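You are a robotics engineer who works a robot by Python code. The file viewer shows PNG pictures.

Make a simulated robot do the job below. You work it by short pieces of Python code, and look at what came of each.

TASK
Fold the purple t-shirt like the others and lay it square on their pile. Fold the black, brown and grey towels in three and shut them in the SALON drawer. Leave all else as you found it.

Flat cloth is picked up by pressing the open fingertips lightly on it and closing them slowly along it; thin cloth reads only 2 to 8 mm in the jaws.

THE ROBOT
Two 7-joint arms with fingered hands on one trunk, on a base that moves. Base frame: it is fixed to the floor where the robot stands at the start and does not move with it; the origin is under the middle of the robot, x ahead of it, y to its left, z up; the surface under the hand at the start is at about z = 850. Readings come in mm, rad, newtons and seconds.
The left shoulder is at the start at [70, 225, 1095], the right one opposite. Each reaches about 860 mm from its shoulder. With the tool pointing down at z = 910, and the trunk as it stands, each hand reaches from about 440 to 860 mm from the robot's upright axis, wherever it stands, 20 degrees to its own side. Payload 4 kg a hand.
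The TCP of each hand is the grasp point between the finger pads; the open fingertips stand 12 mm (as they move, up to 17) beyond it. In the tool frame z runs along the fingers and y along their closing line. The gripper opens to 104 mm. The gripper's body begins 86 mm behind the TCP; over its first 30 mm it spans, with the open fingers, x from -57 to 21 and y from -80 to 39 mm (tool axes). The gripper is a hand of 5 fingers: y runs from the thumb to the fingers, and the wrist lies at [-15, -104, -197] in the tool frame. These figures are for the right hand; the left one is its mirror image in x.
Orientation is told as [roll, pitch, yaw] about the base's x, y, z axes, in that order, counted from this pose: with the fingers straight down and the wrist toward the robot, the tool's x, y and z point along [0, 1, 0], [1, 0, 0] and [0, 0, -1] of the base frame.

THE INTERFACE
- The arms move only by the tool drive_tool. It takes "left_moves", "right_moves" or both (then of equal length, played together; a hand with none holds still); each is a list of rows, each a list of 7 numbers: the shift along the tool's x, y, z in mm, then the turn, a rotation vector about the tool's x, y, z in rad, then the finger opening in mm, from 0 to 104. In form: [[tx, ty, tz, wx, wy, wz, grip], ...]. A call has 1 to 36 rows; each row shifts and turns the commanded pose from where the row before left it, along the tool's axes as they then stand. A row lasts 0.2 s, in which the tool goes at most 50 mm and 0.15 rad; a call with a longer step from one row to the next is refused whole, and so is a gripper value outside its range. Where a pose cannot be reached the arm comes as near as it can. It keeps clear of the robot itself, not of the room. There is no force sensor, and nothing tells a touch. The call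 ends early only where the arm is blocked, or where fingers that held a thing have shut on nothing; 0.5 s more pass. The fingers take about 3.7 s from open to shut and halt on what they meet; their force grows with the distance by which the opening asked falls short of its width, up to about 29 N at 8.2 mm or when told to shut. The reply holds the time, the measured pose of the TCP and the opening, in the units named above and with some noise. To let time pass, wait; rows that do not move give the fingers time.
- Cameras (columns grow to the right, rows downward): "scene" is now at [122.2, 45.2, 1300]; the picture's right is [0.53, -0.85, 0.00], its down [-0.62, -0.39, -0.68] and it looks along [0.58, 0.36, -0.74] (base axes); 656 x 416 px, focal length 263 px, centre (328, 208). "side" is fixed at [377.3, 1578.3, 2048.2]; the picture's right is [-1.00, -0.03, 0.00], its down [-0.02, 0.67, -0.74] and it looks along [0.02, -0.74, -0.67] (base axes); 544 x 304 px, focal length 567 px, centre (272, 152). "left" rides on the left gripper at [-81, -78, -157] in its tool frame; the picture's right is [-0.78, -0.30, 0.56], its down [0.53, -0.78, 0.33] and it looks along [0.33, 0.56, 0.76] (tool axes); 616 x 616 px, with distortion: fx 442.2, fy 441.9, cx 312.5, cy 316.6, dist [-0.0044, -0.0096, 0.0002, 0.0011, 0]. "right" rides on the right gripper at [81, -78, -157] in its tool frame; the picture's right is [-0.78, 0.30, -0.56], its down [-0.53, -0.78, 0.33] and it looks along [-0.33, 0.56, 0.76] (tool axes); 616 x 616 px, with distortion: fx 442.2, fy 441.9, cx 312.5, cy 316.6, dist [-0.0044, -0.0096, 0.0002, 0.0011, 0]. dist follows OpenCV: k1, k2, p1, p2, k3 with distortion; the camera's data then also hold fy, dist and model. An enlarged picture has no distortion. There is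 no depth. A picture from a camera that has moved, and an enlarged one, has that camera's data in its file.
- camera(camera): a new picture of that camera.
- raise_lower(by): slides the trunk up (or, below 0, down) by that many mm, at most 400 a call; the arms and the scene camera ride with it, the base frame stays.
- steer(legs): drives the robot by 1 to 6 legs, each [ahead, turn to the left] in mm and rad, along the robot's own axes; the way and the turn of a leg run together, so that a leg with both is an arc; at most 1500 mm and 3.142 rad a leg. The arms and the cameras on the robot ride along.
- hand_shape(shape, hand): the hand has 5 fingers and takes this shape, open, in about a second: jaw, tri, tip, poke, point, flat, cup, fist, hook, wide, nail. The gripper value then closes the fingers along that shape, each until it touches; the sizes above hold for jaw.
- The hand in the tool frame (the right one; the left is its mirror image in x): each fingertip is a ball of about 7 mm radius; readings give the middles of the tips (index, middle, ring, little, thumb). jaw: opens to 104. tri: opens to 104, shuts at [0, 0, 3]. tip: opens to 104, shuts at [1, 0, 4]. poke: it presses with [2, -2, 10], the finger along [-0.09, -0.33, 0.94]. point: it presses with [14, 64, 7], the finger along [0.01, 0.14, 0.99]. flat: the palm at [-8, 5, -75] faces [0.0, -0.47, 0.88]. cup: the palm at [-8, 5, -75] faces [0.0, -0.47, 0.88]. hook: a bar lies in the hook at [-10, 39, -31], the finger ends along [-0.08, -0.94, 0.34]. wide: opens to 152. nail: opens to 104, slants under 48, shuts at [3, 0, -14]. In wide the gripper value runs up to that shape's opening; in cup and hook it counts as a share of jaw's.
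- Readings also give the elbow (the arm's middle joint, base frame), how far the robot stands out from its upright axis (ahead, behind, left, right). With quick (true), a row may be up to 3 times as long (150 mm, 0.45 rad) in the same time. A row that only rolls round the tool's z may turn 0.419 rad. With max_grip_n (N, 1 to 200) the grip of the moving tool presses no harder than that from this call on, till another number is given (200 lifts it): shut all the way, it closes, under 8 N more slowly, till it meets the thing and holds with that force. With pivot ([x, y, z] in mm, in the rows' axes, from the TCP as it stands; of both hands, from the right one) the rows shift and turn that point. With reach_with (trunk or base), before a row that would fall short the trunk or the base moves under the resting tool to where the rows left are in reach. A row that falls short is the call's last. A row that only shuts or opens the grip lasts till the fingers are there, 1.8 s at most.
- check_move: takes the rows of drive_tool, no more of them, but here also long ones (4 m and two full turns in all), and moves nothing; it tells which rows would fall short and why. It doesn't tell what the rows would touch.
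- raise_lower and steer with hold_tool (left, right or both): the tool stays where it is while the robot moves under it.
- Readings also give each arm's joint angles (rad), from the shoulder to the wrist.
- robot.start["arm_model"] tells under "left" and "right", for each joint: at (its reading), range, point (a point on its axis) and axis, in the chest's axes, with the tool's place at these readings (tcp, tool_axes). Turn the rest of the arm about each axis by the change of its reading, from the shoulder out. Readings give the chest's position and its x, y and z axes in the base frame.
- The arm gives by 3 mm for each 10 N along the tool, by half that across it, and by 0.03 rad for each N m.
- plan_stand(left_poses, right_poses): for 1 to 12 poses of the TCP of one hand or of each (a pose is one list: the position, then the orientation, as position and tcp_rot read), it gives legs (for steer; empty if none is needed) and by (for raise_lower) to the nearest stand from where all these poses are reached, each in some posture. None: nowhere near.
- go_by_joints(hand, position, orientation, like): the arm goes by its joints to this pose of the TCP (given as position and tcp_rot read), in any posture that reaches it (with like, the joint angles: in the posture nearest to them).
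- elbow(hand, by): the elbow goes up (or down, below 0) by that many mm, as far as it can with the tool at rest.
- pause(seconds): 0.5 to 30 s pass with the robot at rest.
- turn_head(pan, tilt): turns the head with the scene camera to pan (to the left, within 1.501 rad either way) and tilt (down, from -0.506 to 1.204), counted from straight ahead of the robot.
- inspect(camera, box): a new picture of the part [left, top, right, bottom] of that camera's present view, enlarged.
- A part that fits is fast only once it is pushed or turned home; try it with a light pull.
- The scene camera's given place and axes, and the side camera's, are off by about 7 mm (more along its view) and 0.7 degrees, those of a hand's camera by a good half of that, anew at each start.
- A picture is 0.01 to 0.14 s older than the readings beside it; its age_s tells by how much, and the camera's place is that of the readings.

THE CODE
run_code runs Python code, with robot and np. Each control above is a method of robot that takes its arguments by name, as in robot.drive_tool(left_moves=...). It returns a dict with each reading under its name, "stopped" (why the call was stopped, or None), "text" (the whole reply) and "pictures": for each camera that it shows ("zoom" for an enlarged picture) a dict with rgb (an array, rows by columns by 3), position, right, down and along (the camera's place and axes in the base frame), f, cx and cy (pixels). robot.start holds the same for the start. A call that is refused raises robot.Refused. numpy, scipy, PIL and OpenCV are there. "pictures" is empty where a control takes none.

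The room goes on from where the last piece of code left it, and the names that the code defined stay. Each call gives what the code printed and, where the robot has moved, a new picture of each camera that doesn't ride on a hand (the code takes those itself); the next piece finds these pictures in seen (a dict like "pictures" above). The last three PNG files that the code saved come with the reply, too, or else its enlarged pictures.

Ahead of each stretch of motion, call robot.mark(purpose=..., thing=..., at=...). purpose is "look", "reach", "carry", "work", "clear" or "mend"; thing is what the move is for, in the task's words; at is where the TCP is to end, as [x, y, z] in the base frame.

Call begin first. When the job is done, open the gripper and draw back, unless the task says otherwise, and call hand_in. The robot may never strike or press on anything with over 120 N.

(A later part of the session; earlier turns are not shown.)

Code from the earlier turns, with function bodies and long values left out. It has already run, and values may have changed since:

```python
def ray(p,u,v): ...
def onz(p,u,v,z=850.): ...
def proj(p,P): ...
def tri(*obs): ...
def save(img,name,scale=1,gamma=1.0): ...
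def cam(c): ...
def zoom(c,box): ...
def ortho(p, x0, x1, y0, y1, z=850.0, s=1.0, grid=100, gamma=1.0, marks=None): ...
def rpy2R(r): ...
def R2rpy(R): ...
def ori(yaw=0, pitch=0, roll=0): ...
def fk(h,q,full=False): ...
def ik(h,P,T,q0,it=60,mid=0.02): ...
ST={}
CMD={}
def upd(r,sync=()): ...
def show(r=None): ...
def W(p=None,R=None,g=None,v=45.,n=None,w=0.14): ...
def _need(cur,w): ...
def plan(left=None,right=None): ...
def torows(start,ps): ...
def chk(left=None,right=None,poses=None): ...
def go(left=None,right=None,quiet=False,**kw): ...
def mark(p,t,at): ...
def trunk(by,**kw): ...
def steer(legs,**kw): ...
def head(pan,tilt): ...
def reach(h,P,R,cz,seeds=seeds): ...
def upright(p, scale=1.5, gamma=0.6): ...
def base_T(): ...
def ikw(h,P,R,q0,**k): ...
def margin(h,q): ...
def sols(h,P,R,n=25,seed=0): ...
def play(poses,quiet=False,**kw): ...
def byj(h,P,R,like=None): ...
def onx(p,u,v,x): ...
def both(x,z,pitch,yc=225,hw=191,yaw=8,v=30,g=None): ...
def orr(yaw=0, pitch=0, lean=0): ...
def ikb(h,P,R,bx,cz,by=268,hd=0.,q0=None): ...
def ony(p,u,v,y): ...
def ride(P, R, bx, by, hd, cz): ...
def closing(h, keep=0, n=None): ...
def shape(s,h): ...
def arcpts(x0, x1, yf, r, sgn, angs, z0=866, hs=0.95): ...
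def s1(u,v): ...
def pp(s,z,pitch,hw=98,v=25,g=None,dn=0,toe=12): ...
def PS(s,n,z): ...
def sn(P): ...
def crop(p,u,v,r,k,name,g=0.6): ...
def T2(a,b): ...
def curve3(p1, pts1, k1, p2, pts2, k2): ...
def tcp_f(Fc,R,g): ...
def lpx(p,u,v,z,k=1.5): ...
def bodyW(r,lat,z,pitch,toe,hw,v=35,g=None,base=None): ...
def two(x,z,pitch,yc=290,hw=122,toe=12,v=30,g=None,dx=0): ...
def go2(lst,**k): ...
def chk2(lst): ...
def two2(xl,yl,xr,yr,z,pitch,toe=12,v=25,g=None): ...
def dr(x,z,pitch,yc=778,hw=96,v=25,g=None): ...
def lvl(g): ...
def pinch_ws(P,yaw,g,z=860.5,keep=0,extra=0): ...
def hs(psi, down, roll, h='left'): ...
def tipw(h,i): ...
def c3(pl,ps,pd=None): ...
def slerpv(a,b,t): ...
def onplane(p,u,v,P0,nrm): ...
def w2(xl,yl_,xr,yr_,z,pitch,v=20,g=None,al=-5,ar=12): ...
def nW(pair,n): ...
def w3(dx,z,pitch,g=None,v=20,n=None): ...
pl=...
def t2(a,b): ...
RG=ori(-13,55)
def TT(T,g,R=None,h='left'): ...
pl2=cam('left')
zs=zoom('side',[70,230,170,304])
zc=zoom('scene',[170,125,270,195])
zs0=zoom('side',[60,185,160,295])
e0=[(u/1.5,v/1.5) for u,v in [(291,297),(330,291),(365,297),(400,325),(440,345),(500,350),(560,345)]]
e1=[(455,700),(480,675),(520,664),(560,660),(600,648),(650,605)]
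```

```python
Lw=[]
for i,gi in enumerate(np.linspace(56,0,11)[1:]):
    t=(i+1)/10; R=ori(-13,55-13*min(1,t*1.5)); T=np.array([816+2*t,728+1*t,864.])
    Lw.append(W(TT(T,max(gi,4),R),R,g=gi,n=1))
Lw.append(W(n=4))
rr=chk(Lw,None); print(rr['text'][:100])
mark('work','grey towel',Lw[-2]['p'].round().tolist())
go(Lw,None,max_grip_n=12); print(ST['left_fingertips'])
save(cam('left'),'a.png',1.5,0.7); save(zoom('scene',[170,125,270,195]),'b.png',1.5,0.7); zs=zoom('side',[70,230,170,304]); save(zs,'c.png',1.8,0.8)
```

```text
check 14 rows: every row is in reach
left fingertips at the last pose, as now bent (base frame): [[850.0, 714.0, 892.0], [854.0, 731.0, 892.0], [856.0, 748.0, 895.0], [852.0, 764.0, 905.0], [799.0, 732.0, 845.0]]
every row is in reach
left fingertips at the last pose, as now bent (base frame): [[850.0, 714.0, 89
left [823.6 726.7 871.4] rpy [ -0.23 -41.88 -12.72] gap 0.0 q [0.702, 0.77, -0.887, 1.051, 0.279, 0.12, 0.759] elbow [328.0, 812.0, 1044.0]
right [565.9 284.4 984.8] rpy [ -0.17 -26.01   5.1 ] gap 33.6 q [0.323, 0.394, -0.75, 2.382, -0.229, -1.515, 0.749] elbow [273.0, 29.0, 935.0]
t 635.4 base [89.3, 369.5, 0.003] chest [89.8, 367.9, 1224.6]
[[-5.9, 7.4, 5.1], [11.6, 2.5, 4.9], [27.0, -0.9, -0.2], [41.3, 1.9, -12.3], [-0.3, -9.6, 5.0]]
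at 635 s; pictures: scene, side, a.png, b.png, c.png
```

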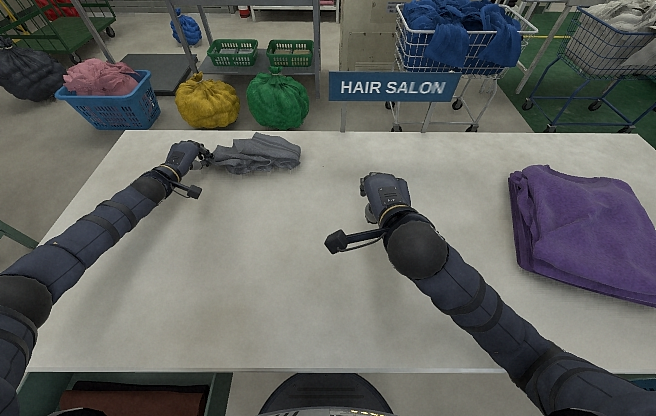

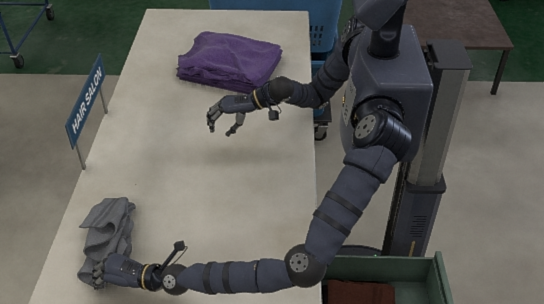

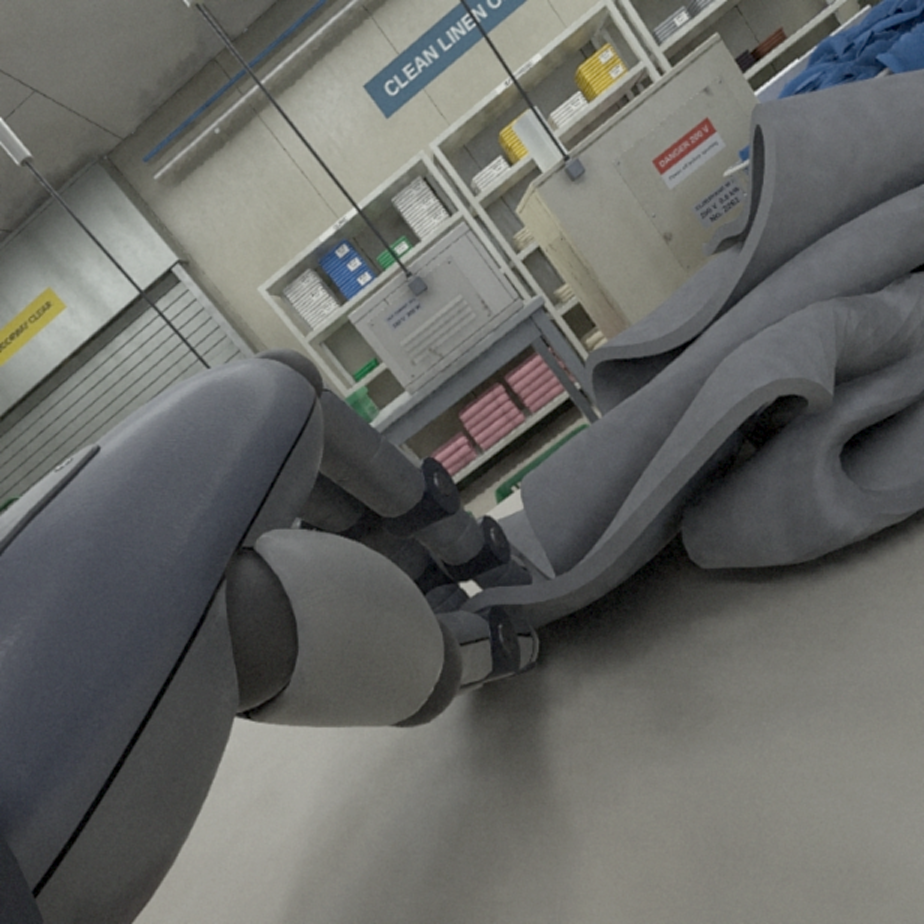

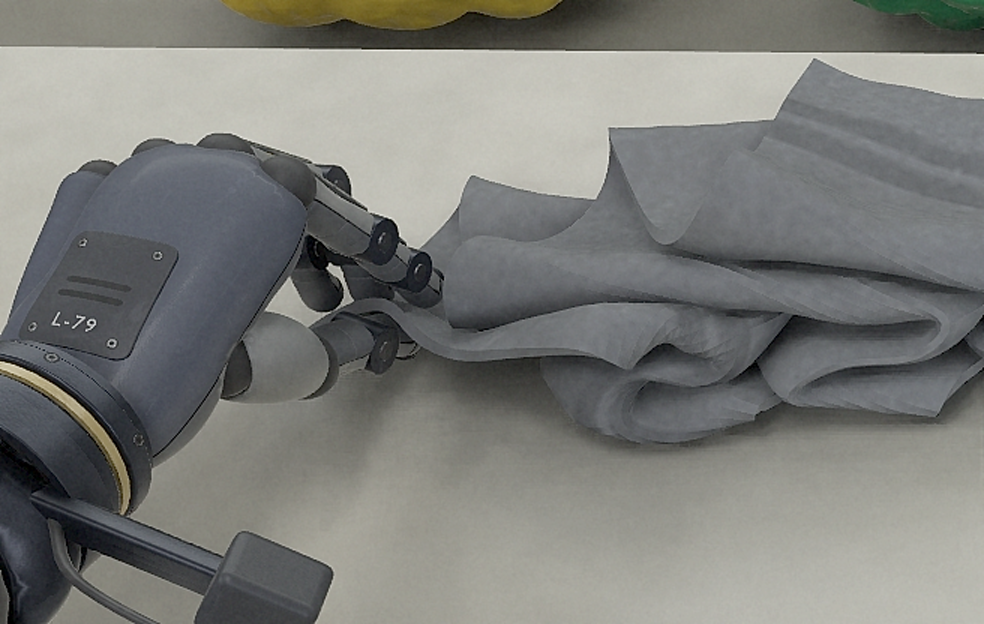

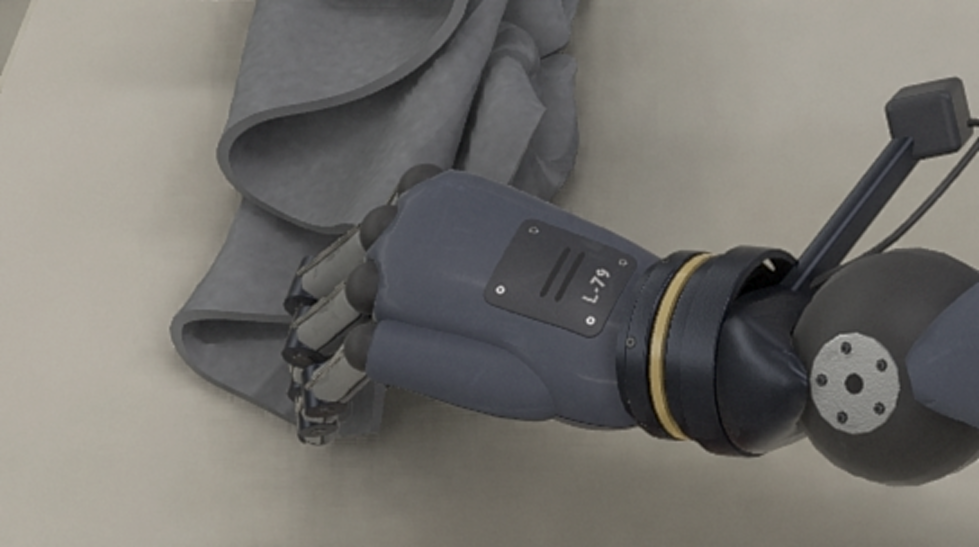

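```python
Lw=[W([800,731,888],ori(-13,43),v=10),W([755,725,930],ori(-12,45),v=20)]
Lw2=[W([690,670,1010],ori(-10,47),v=28),W([640,580,1110],ori(-8,49),v=30),W([618,505,1195],ori(-6,50),v=26)]
rr=chk(Lw+Lw2,None); print(rr['text'][:100])
if 'every row' in rr['text']:
    mark('carry','grey towel',[618,505,1195])
    r=go(Lw+Lw2,None); print(ST['left_fingertips'],r['stopped'])
    save(cam('left'),'a.png',1,0.7); save(cam('scene'),'b.png',2,0.7); save(cam('right'),'c.png',1.2,0.7)
```

```text
check 22 rows: every row is in reach
left fingertips at the last pose, as now bent (base frame): [[626.0, 497.0, 1196.0], [625.0, 515.0, 1193.0], [621.0, 531.0, 1193.0], [615.0, 547.0, 1203.0], [616.0, 504.0, 1183.0]]
every row is in reach
left fingertips at the last pose, as now bent (base frame): [[626.0, 497.0, 11
left [ 618.2  504.2 1194. ] rpy [  0.29 -49.9   -6.47] gap 0.0 q [0.677, 0.487, -0.506, 2.47, -0.002, -1.464, 0.668] elbow [358.0, 739.0, 1005.0]
right [565.9 284.6 984.8] rpy [ -0.17 -26.01   5.1 ] gap 33.6 q [0.323, 0.394, -0.75, 2.382, -0.229, -1.513, 0.749] elbow [272.0, 29.0, 935.0]
t 640.4 base [89.3, 369.5, 0.003] chest [89.8, 368.1, 1224.8]
[[-5.9, 7.4, 5.1], [11.6, 2.5, 4.9], [27.0, -0.9, -0.2], [41.3, 1.9, -12.3], [-0.3, -9.6, 5.0]] None
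at 641 s; pictures: scene, side, a.png, b.png, c.png
```

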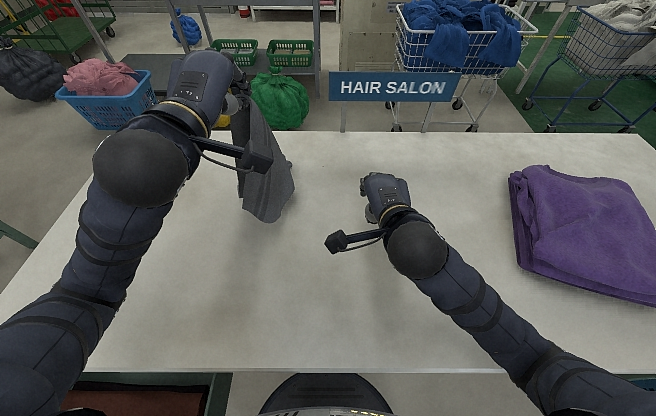

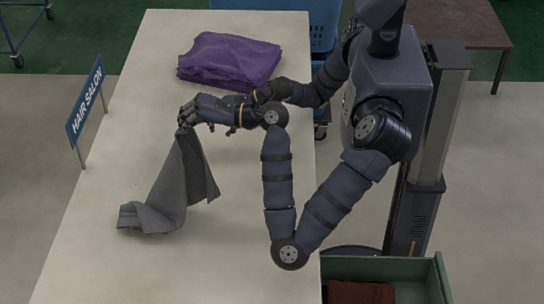

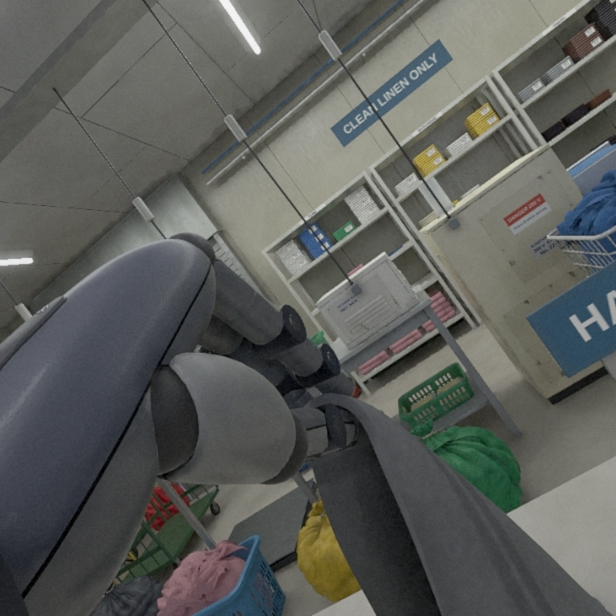

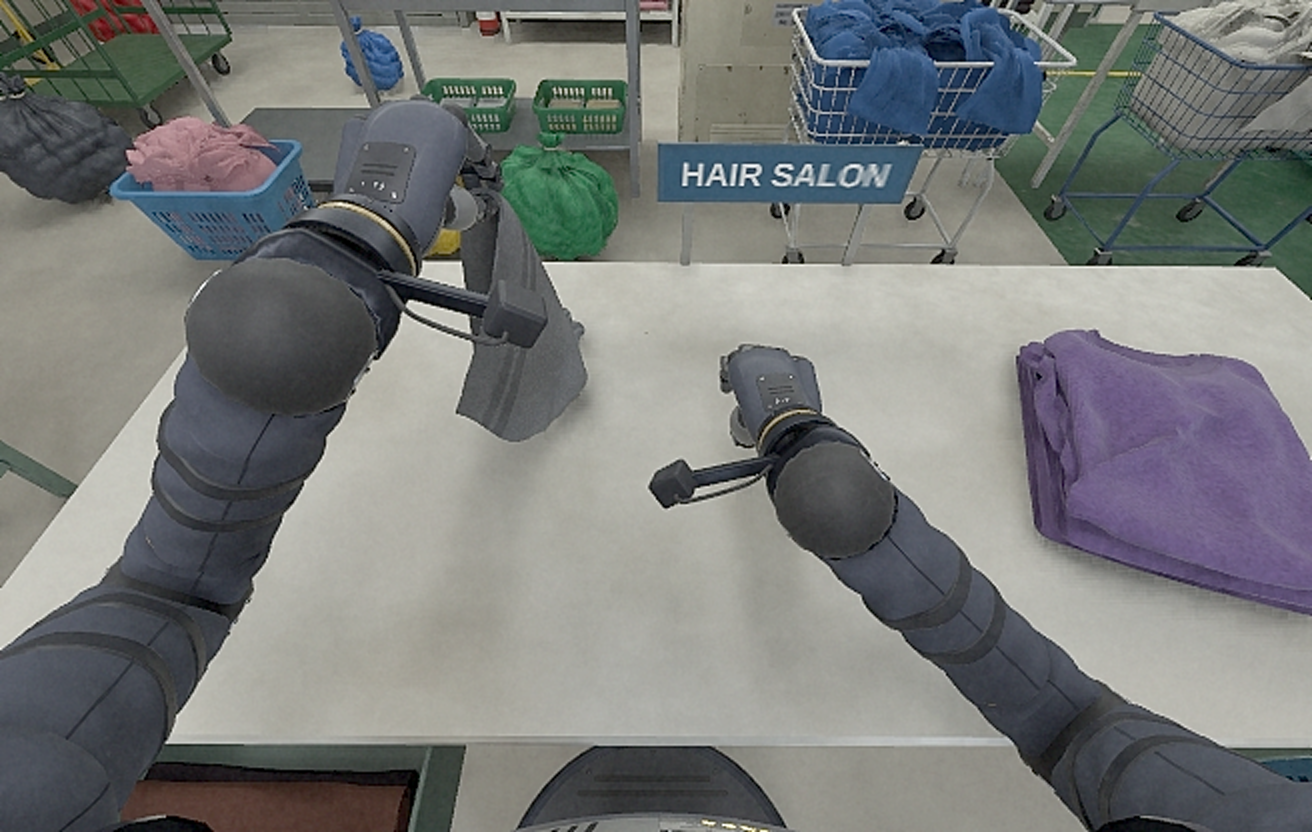

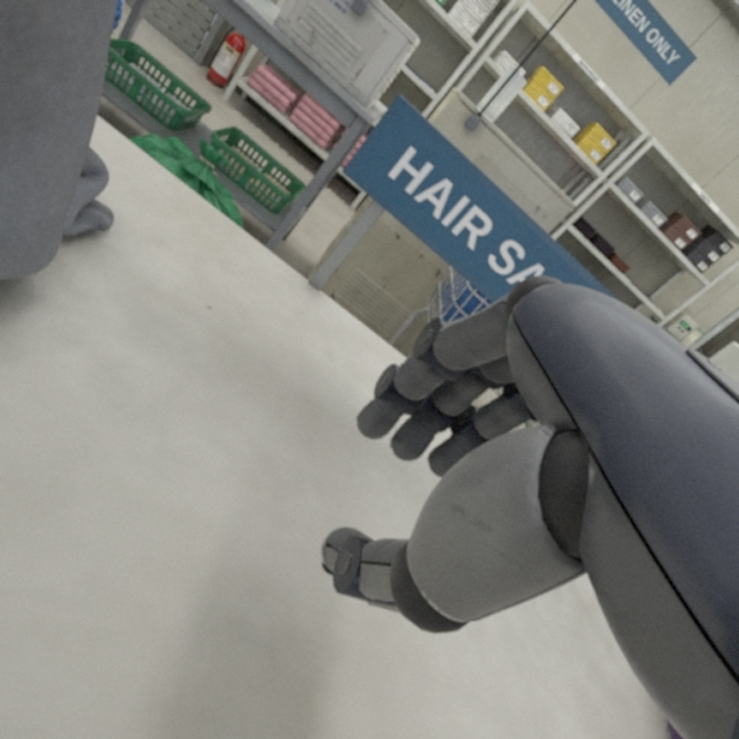

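```python
zc=zoom('scene',[190,130,330,230]); save(zc,'a.png',2,0.7); zs=zoom('side',[110,115,250,245]); save(zs,'b.png',2.8,0.8)
```

```text
at 645 s; pictures: a.png, b.png
```

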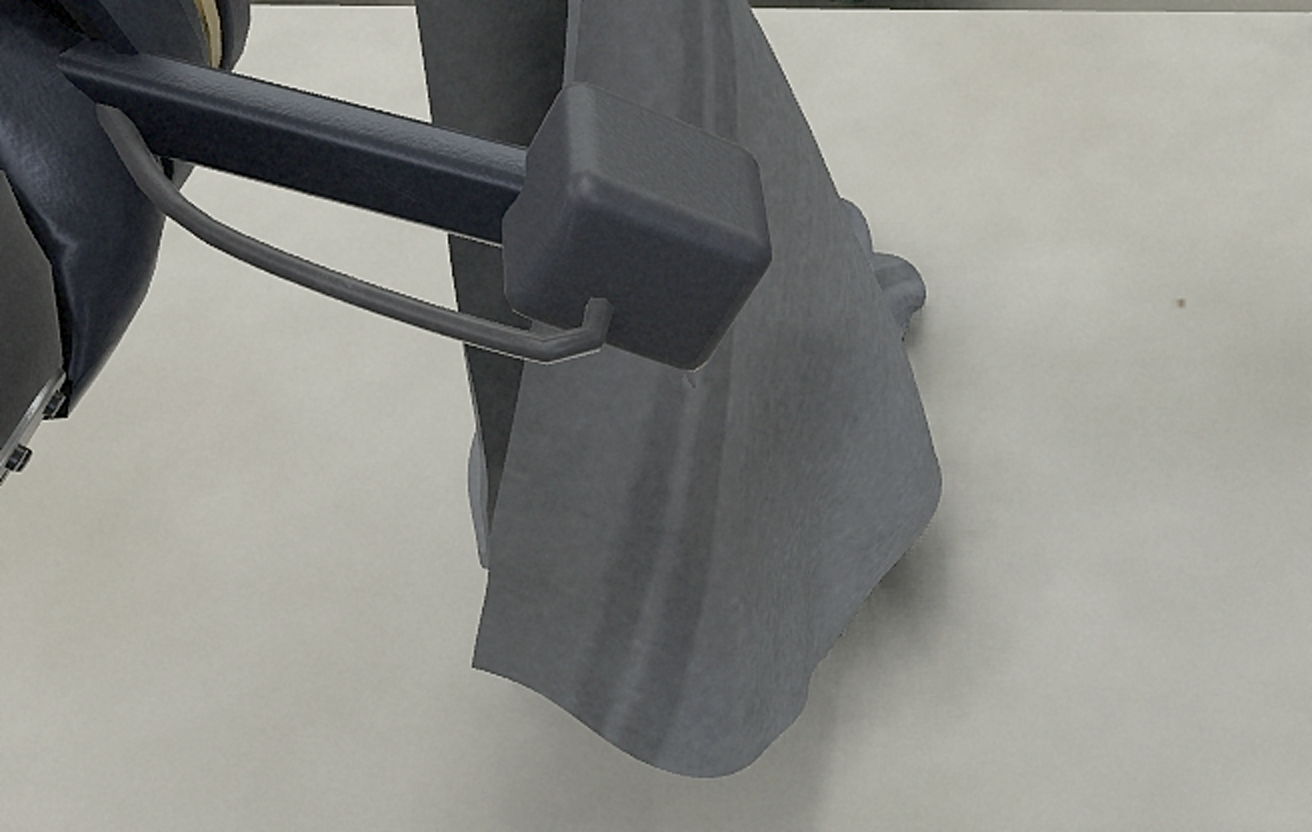

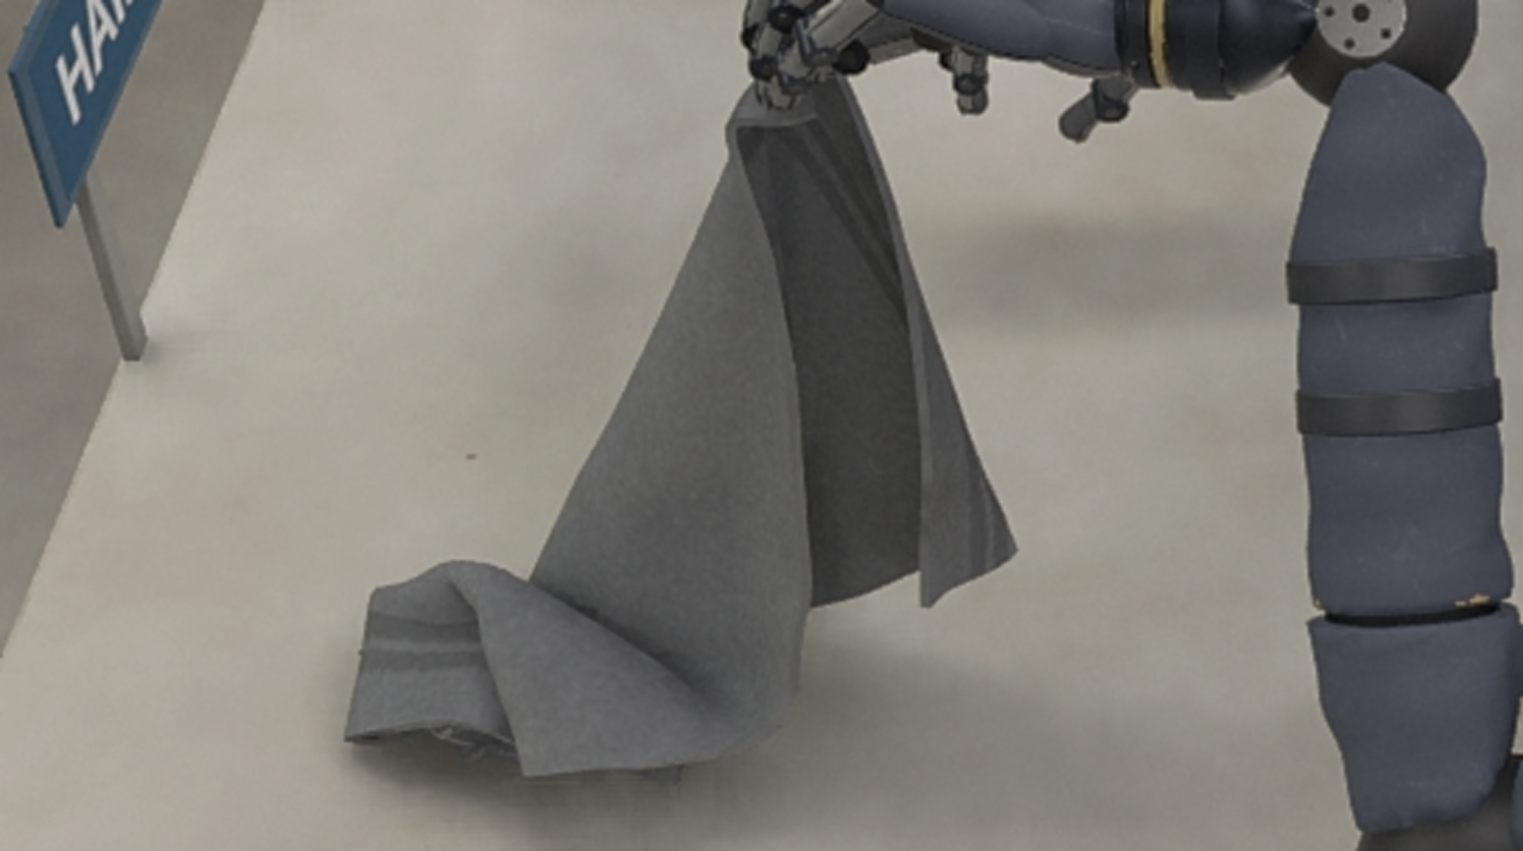

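```python
def triS(a,b):
    # scene zoom (2x) and side zoom (2.8x); the side camera is shifted by its known bias
    z2=dict(zs); z2['position']=np.array(zs['position'])+np.array([-2,-15,0]); P,e=tri((zc,a[0]/2,a[1]/2),(z2,b[0]/2.8,b[1]/2.8)); return P.round(1),e
print('D',triS((473,666),(926,606)))
print('bulge',triS((700,776),(1017,549)))
z2=dict(zs); z2['position']=np.array(zs['position'])+np.array([-2,-15,0])
print('short edge'); curve3(zc,[(480,620),(490,555),(505,470),(520,380),(568,60)],2,z2,[(926,606),(926,500),(922,400),(908,290),(885,200),(840,80)],2.8)
print('long edge'); curve3(zc,[(510,678),(560,708),(610,745),(660,770),(740,770),(795,720),(830,650),(900,560)],2,z2,[(926,606),(965,578),(1017,549),(990,556),(920,572),(810,607)],2.8)
print(CMD['left'][0], proj(z2,CMD['left'][0])[0]*2.8)
```

```text
D (array([573. , 567.6, 955.6]), [3.4, 3.4])
bulge (array([547.9, 509.6, 932.1]), [1.6, 1.6])
short edge
(480, 620) [575.2 564.3 967.6] 0.03
(490, 555) [574.2 554.  995.6] 0.04
(505, 470) [ 574.1  541.8 1027.8] 0.02
(520, 380) [ 575.3  530.7 1057.6] 0.16
(568, 60) [ 590.1  503.7 1136.2] 0.02
long edge
(510, 678) [554.6 551.7 969.8] 0.01
(560, 708) [552.5 540.8 959.7] 0.04
(610, 745) [547.3 529.1 950.1] 0.04
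(660, 770) [546.8 518.1 939.3] 0.01
(740, 770) [566.4 504.5 910.5] 0.02
(795, 720) [592.4 494.  898.3] 0.06
(830, 650) [635.6 491.7 875.7] 0.05
(900, 560) [654.3 478.1 874.2] 16.07
[ 618.  505. 1195.] [779.69  39.37]
at 645 s; pictures: none, as the robot has not moved
```

```python
qL=ST['left_joint angles']; qR=ST['right_joint angles']
for cz in (1225,1300,1375):
  for P in ((630,490,1195),(630,580,1195)):
    s=''
    for yaw in (20,40,60,80,100):
      for pt in (0,20,45):
        a_=ikb('left',P,ori(yaw,pt),89.5,cz,368,0.,qL)
        s+=f' {yaw}/{pt}:'+('--' if a_ is None else f'{a_[0][5]:.1f}')
    print(cz,P,s)
for cz in (1225,1300,1375):
  for P in ((580,470,965),(580,560,965)):
    s=''
    for psi in (-30,-10,10,30):
      for dip,roll in ((24,85),(24,55),(50,85)):
        a_=ikb('right',P,hs(psi,dip,roll,'right'),89.5,cz,368,0.,qR)
        s+=f' {psi}/{dip}/{roll}:'+('--' if a_ is None else f'{a_[0][5]:.1f}')
    print(cz,P,s)
```

```text
1225 (630, 490, 1195)  20/0:-1.8 20/20:-1.9 20/45:-1.9 40/0:-1.8 40/20:-- 40/45:-- 60/0:-- 60/20:-- 60/45:-- 80/0:-- 80/20:-- 80/45:-- 100/0:-- 100/20:-- 100/45:--
1225 (630, 580, 1195)  20/0:-1.8 20/20:-1.9 20/45:-1.8 40/0:-- 40/20:-- 40/45:-1.8 60/0:-- 60/20:-- 60/45:-- 80/0:-- 80/20:-- 80/45:-- 100/0:-- 100/20:-- 100/45:--
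1300 (630, 490, 1195)  20/0:-1.9 20/20:-2.0 20/45:-1.8 40/0:-- 40/20:-- 40/45:-1.9 60/0:-- 60/20:-- 60/45:-- 80/0:-- 80/20:-- 80/45:-- 100/0:-- 100/20:-- 100/45:--
1300 (630, 580, 1195)  20/0:-1.9 20/20:-1.9 20/45:-1.7 40/0:-1.9 40/20:-- 40/45:-1.8 60/0:-- 60/20:-- 60/45:-1.9 80/0:-- 80/20:-- 80/45:-- 100/0:-- 100/20:-- 100/45:--
1375 (630, 490, 1195)  20/0:-1.9 20/20:-2.0 20/45:-1.6 40/0:-- 40/20:-- 40/45:-1.8 60/0:-- 60/20:-- 60/45:-1.9 80/0:-- 80/20:-- 80/45:-- 100/0:-- 100/20:-- 100/45:--
1375 (630, 580, 1195)  20/0:-1.8 20/20:-1.9 20/45:-1.4 40/0:-1.8 40/20:-- 40/45:-1.8 60/0:-- 60/20:-- 60/45:-1.8 80/0:-- 80/20:-- 80/45:-1.9 100/0:-- 100/20:-- 100/45:--
1225 (580, 470, 965)  -30/24/85:-- -30/24/55:-- -30/50/85:-- -10/24/85:-- -10/24/55:-- -10/50/85:-- 10/24/85:-- 10/24/55:-1.4 10/50/85:-- 30/24/85:-1.2 30/24/55:-0.9 30/50/85:-1.7
1225 (580, 560, 965)  -30/24/85:-- -30/24/55:-- -30/50/85:-- -10/24/85:-- -10/24/55:-- -10/50/85:-- 10/24/85:-- 10/24/55:-- 10/50/85:-- 30/24/85:-- 30/24/55:-1.1 30/50/85:--
1300 (580, 470, 965)  -30/24/85:-- -30/24/55:-- -30/50/85:-- -10/24/85:-- -10/24/55:-- -10/50/85:-- 10/24/85:-1.6 10/24/55:-1.3 10/50/85:-- 30/24/85:-1.0 30/24/55:-0.8 30/50/85:-1.6
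1300 (580, 560, 965)  -30/24/85:-- -30/24/55:-- -30/50/85:-- -10/24/85:-- -10/24/55:-- -10/50/85:-- 10/24/85:-- 10/24/55:-- 10/50/85:-- 30/24/85:1.4 30/24/55:-1.0 30/50/85:--
1375 (580, 470, 965)  -30/24/85:-- -30/24/55:-- -30/50/85:-- -10/24/85:-- -10/24/55:-- -10/50/85:-- 10/24/85:-1.5 10/24/55:-1.4 10/50/85:-- 30/24/85:-1.0 30/24/55:-0.9 30/50/85:-1.4
1375 (580, 560, 965)  -30/24/85:-- -30/24/55:-- -30/50/85:-- -10/24/85:-- -10/24/55:-- -10/50/85:-- 10/24/85:-- 10/24/55:-- 10/50/85:-- 30/24/85:-- 30/24/55:-1.1 30/50/85:--
at 645 s; pictures: none, as the robot has not moved
```

```python
for Lw in ([W([625,495,1200],ori(8,22),v=20),W([635,480,1200],ori(35,0),v=20)],[W([625,495,1200],ori(8,22),v=20),W([635,480,1200],ori(28,0),v=20)],[W([625,495,1200],ori(5,22),v=20),W([635,480,1200],ori(20,0),v=20)]):
    rr=chk(Lw,None); print(rr['text'][:400])
    if 'every row' in rr['text']: break
```

```text
check 9 rows: every row is in reach
left fingertips at the last pose, as now bent (base frame): [[645.0, 478.0, 1194.0], [631.0, 491.0, 1194.0], [619.0, 501.0, 1199.0], [613.0, 515.0, 1211.0], [627.0, 474.0, 1194.0]]
every row is in reach
left fingertips at the last pose, as now bent (base frame): [[645.0, 478.0, 1194.0], [631.0, 491.0, 1194.0], [619.0, 501.0, 1199.0], [613.0, 515.0, 1211.0], [627.0, 474.0, 1194.0]]
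at 647 s; pictures: scene, side
```

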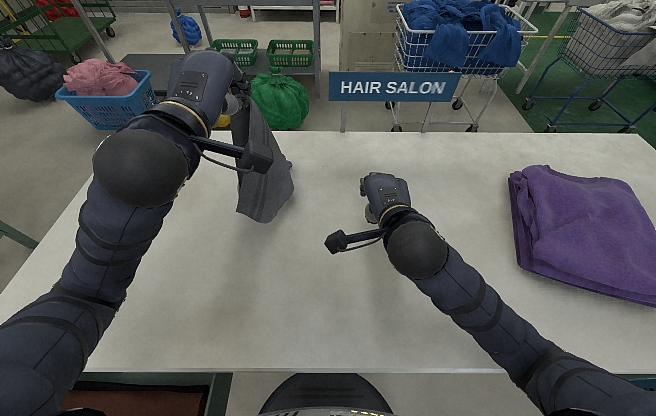

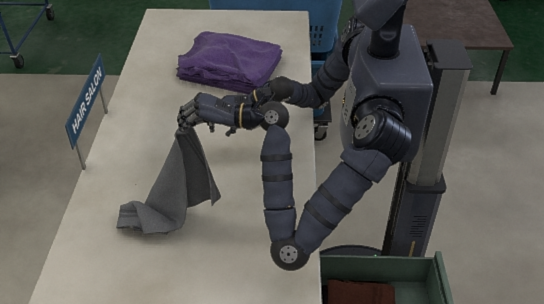

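```python
mark('work','grey towel',[635,480,1200])
r=go(Lw,None); print(ST['left_fingertips'],r['stopped'])
```

```text
left [ 636.4  478.5 1199.4] rpy [ 0.    0.17 35.12] gap 0.0 q [1.833, 0.436, -1.365, 1.71, 1.196, -2.014, 1.707] elbow [455.0, 716.0, 1308.0]
right [566.1 284.2 984.8] rpy [ -0.17 -26.01   5.1 ] gap 33.6 q [0.323, 0.393, -0.75, 2.382, -0.229, -1.515, 0.749] elbow [273.0, 29.0, 935.0]
t 649.0 base [89.3, 369.5, 0.003] chest [90.0, 367.6, 1224.3]
[[-6.5, 6.0, 5.1], [11.6, 2.5, 4.9], [27.0, -0.9, -0.2], [41.3, 1.9, -12.3], [1.1, -9.6, 4.5]] None
at 649 s; pictures: scene, side
```

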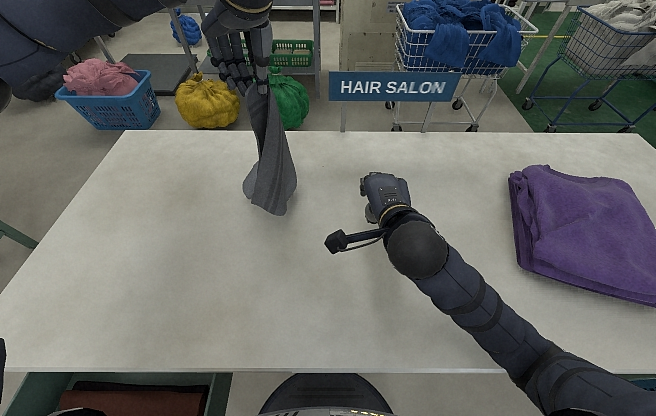

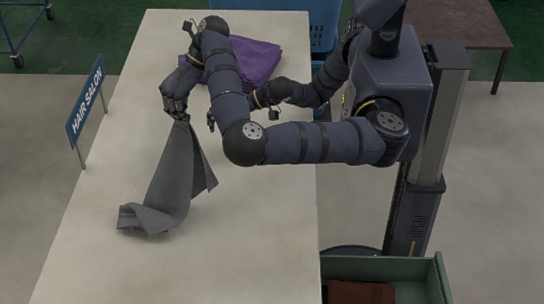

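```python
zc=zoom('scene',[190,90,370,230]); save(zc,'a.png',2,0.7); zs=zoom('side',[110,105,250,245]); save(zs,'b.png',2.8,0.8); save(cam('right'),'c.png',1.2,0.7)
```

```text
at 651 s; pictures: a.png, b.png, c.png
```

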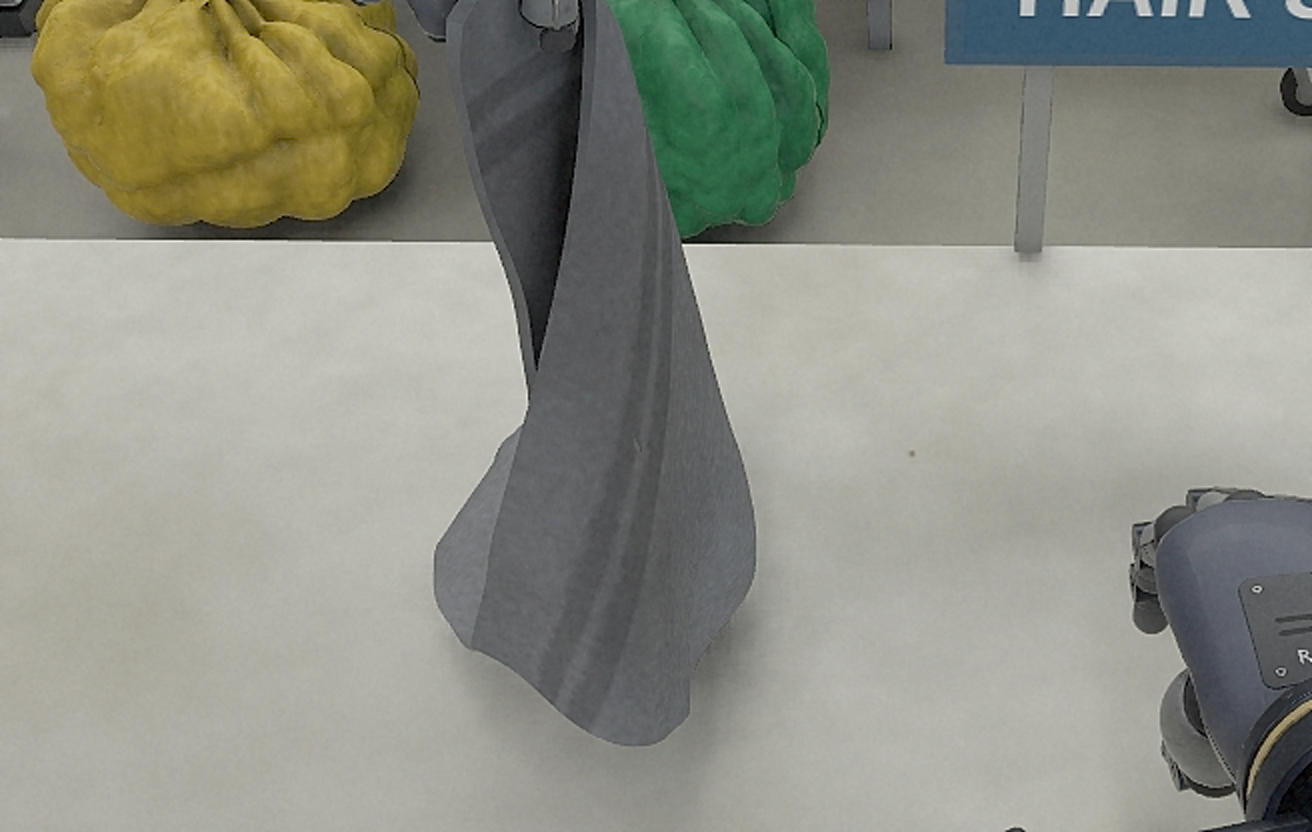

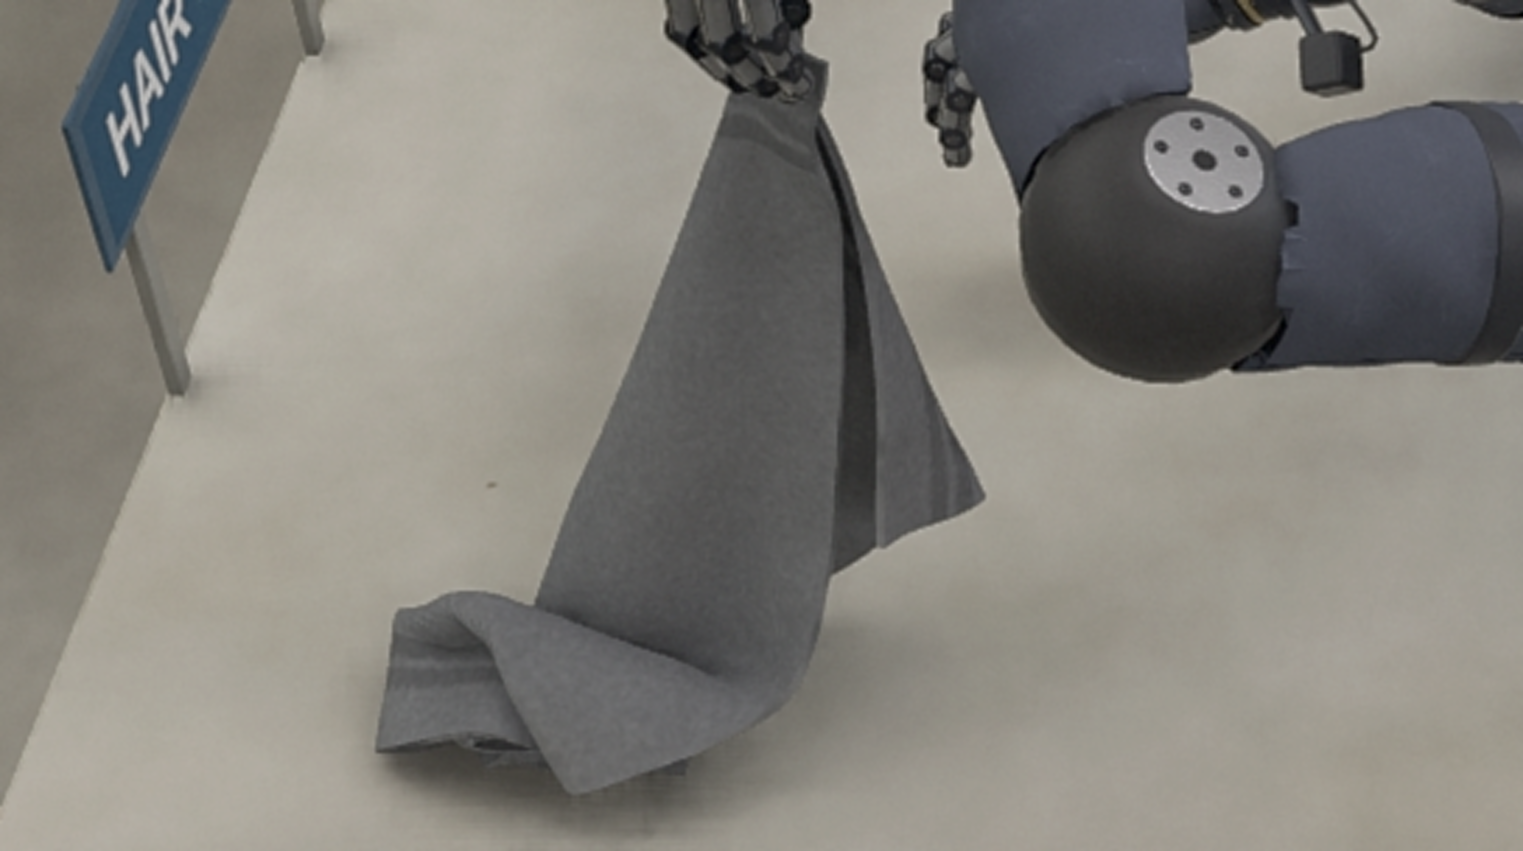

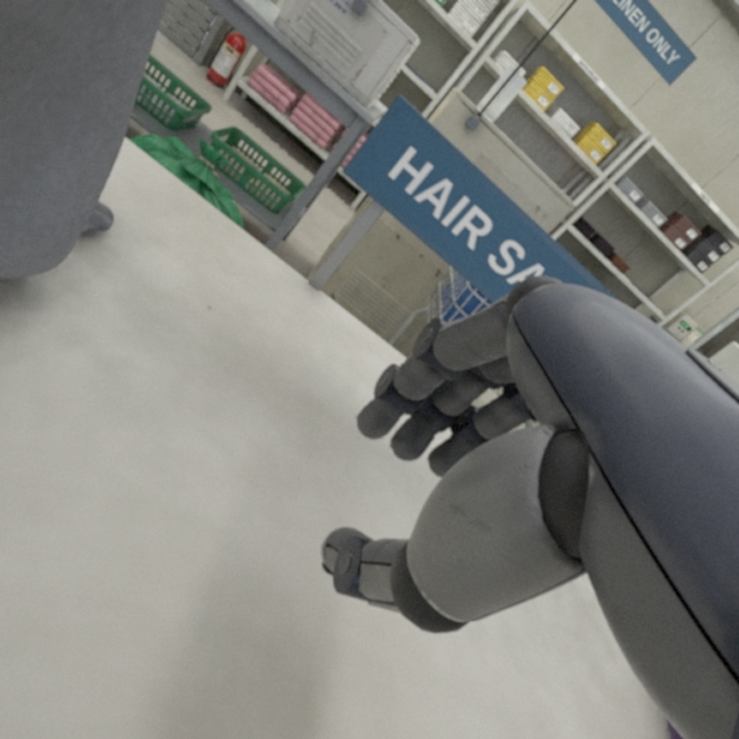

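```python
zc=zoom('scene',[190,70,370,230]); save(zc,'a.png',2,0.7); zs=zoom('side',[130,105,240,215]); save(zs,'b.png',2.8,0.8)
```

```text
at 652 s; pictures: a.png, b.png
```

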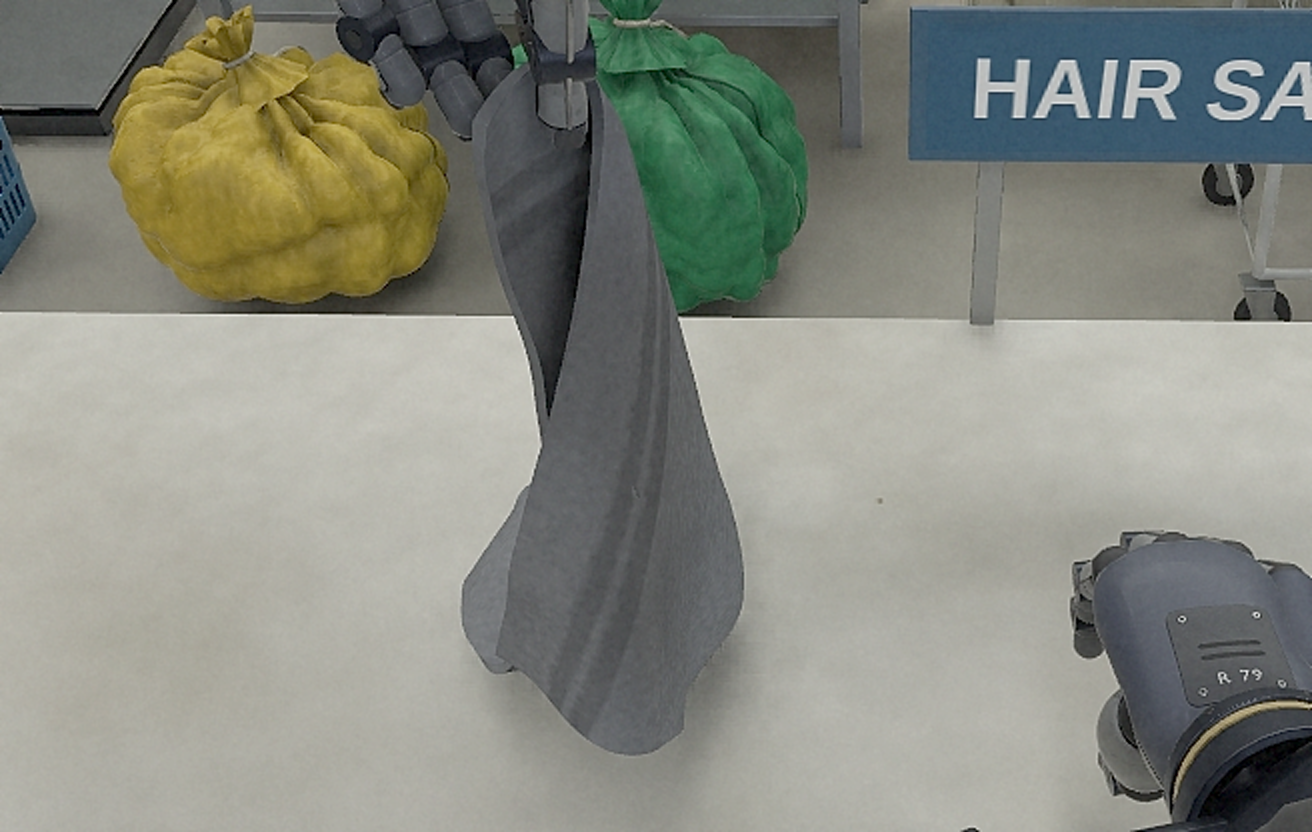

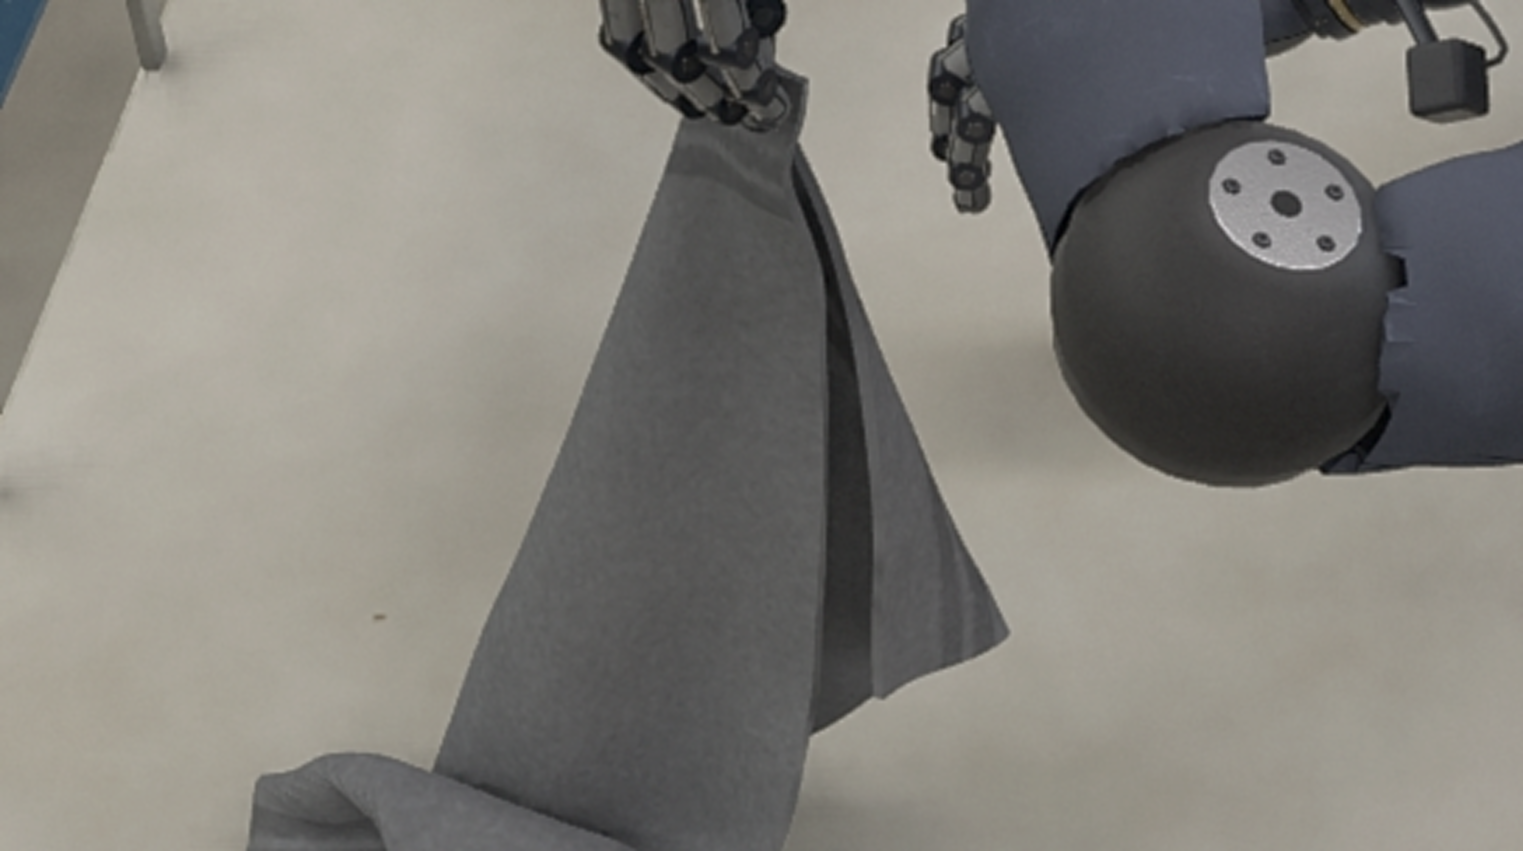

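```python
z2=dict(zs); z2['position']=np.array(zs['position'])+np.array([-2,-15,0])
print('thumb',tipw('left',4), proj(zc,np.array(tipw('left',4)))[0]*2,'seen at (562,105)')
print('short'); SE=curve3(zc,[(595,110),(596,160),(590,220),(575,300),(557,380),(535,470),(512,560),(497,652)],2,z2,[(770,90),(797,145),(830,235),(855,340),(870,450),(875,580),(880,697)],2.8)
print('long'); LE=curve3(zc,[(480,135),(487,200),(505,280),(530,350),(545,420)],2,z2,[(806,80),(800,130),(790,175),(812,235),(826,310),(827,450),(820,620),(810,735)],2.8)
print('bulge',tri((zc,625/2,754/2),(z2,1008/2.8,632/2.8)))
for z in (1160,1120,1080,1040,1000,960):
    pass
```

```text
thumb [ 627.9   473.87 1194.93] [569.58 118.16] seen at (562,105)
short
(595, 110) [ 620.4  469.6 1191.5] 10.14
(596, 160) [ 618.3  467.9 1182.9] 3.57
(590, 220) [ 612.8  470.2 1169. ] 0.09
(575, 300) [ 604.2  478.2 1145. ] 0.05
(557, 380) [ 597.   488.5 1117.9] 0.18
(535, 470) [ 591.3  503.  1081.8] 0.14
(512, 560) [ 589.5  521.4 1036.6] 0.16
(497, 652) [589.7 540.5 981. ] 0.13
long
(480, 135) [ 599.5  494.3 1204.8] 0.6
(487, 200) [ 603.7  498.4 1181.9] 0.05
(505, 280) [ 603.7  499.5 1153.1] 0.06
(530, 350) [ 602.   496.9 1126.4] 0.04
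(545, 420) [ 602.4  498.3 1095.5] 0.08
bulge (array([554.2 , 486.79, 955.37]), [1.2, 1.2])
at 652 s; pictures: none, as the robot has not moved
```

```python
for psi,dip,roll in ((25,20,85),(30,20,80),(30,10,80),(35,20,75)):
    RD=hs(psi,dip,roll,'right')
    Rw=[W([545,360,1080],hs(psi-8,40,40,'right'),g=36,v=40),W(TT([555,470,1155],36,RD),RD,v=35),W(TT([580,478,1155],36,RD),RD,v=12),W(TT([623,488,1155],36,RD),RD,v=10),W(TT([605,485,1070],36,RD),RD,v=25),W(TT([595,482,985],36,RD),RD,v=25)]
    rr=chk(None,Rw); print(psi,dip,roll,rr['text'][:300].split('\n')[0:3])
```

```text
check 27 rows: every row is in reach
right fingertips at the last pose, as now bent (base frame): [[620.0, 440.0, 995.0], [616.0, 436.0, 979.0], [608.0, 431.0, 965.0], [594.0, 421.0, 954.0], [596.0, 482.0, 985.0]]
25 20 85 ['every row is in reach', 'right fingertips at the last pose, as now bent (base frame): [[620.0, 440.0, 995.0], [616.0, 436.0, 979.0], [608.0, 431.0, 965.0], [594.0, 421.0, 954.0], [596.0, 482.0, 985.0]]']
check 27 rows: every row is in reach
right fingertips at the last pose, as now bent (base frame): [[624.0, 444.0, 998.0], [621.0, 439.0, 983.0], [614.0, 432.0, 969.0], [602.0, 420.0, 959.0], [596.0, 482.0, 985.0]]
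30 20 80 ['every row is in reach', 'right fingertips at the last pose, as now bent (base frame): [[624.0, 444.0, 998.0], [621.0, 439.0, 983.0], [614.0, 432.0, 969.0], [602.0, 420.0, 959.0], [596.0, 482.0, 985.0]]']
check 27 rows: every row is in reach
right fingertips at the last pose, as now bent (base frame): [[622.0, 443.0, 999.0], [621.0, 439.0, 982.0], [617.0, 433.0, 967.0], [607.0, 421.0, 954.0], [596.0, 482.0, 985.0]]
30 10 80 ['every row is in reach', 'right fingertips at the last pose, as now bent (base frame): [[622.0, 443.0, 999.0], [621.0, 439.0, 982.0], [617.0, 433.0, 967.0], [607.0, 421.0, 954.0], [596.0, 482.0, 985.0]]']
check 26 rows: every row is in reach
right fingertips at the last pose, as now bent (base frame): [[628.0, 449.0, 1002.0], [626.0, 442.0, 987.0], [621.0, 434.0, 974.0], [611.0, 419.0, 964.0], [596.0, 483.0, 985.0]]
35 20 75 ['every row is in reach', 'right fingertips at the last pose, as now bent (base frame): [[628.0, 449.0, 1002.0], [626.0, 442.0, 987.0], [621.0, 434.0, 974.0], [611.0, 419.0, 964.0], [596.0, 483.0, 985.0]]']
at 652 s; pictures: scene, side
```

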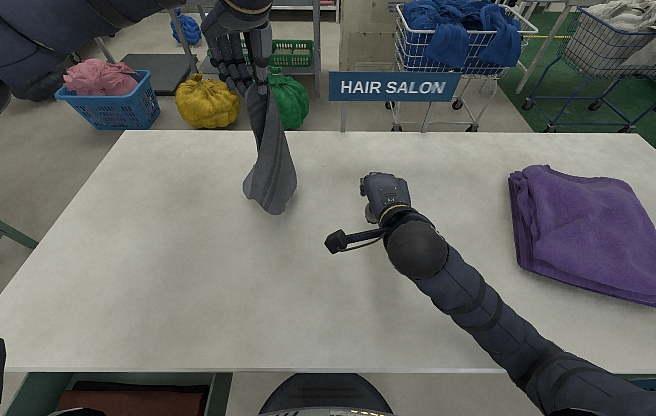

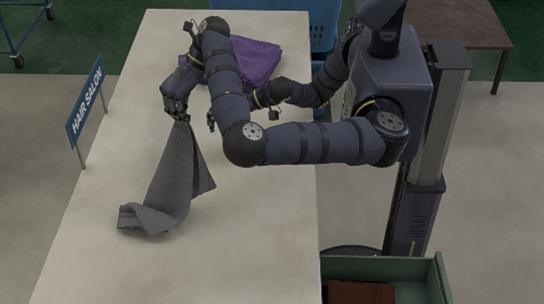

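```python
RD=hs(23,18,85,'right')
Rw=[W([548,365,1085],hs(15,40,42,'right'),g=36,v=40),W(TT([558,468,1152],36,RD),RD,v=35),W(TT([582,478,1155],36,RD),RD,v=12)]
rr=chk(None,Rw); print(rr['text'][:100])
if 'every row' in rr['text']:
    mark('reach','grey towel',Rw[-1]['p'].round().tolist())
    go(None,Rw); print(tipw('right',4),tipw('right',0))
    pr=cam('right'); save(pr,'a.png',1.5,0.7); save(zoom('scene',[190,70,370,230]),'b.png',1.5,0.7); save(zoom('side',[130,105,240,215]),'c.png',2,0.8)
```

```text
check 15 rows: every row is in reach
right fingertips at the last pose, as now bent (base frame): [[605.0, 435.0, 1164.0], [601.0, 432.0, 1148.0], [594.0, 427.0, 1134.0], [580.0, 418.0, 1123.0], [583.0, 478.0, 1155.0]]
every row is in reach
right fingertips at the last pose, as now bent (base frame): [[605.0, 435.0, 1
left [ 635.8  479.2 1198.8] rpy [ 0.    0.11 35.01] gap 0.0 q [1.829, 0.44, -1.363, 1.716, 1.192, -2.014, 1.707] elbow [454.0, 717.0, 1307.0]
right [ 590.9  454.3 1157.4] rpy [ 71.91  -4.7  -65.37] gap 35.2 q [0.78, -0.208, -1.145, 1.95, -0.808, -2.0, 2.19] elbow [390.0, 229.0, 1004.0]
t 656.3 base [89.3, 369.5, 0.003] chest [89.8, 367.7, 1224.7]
[ 582.23  479.3  1154.3 ] [ 606.15  434.55 1164.41]
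at 656 s; pictures: scene, side, a.png, b.png, c.png
```

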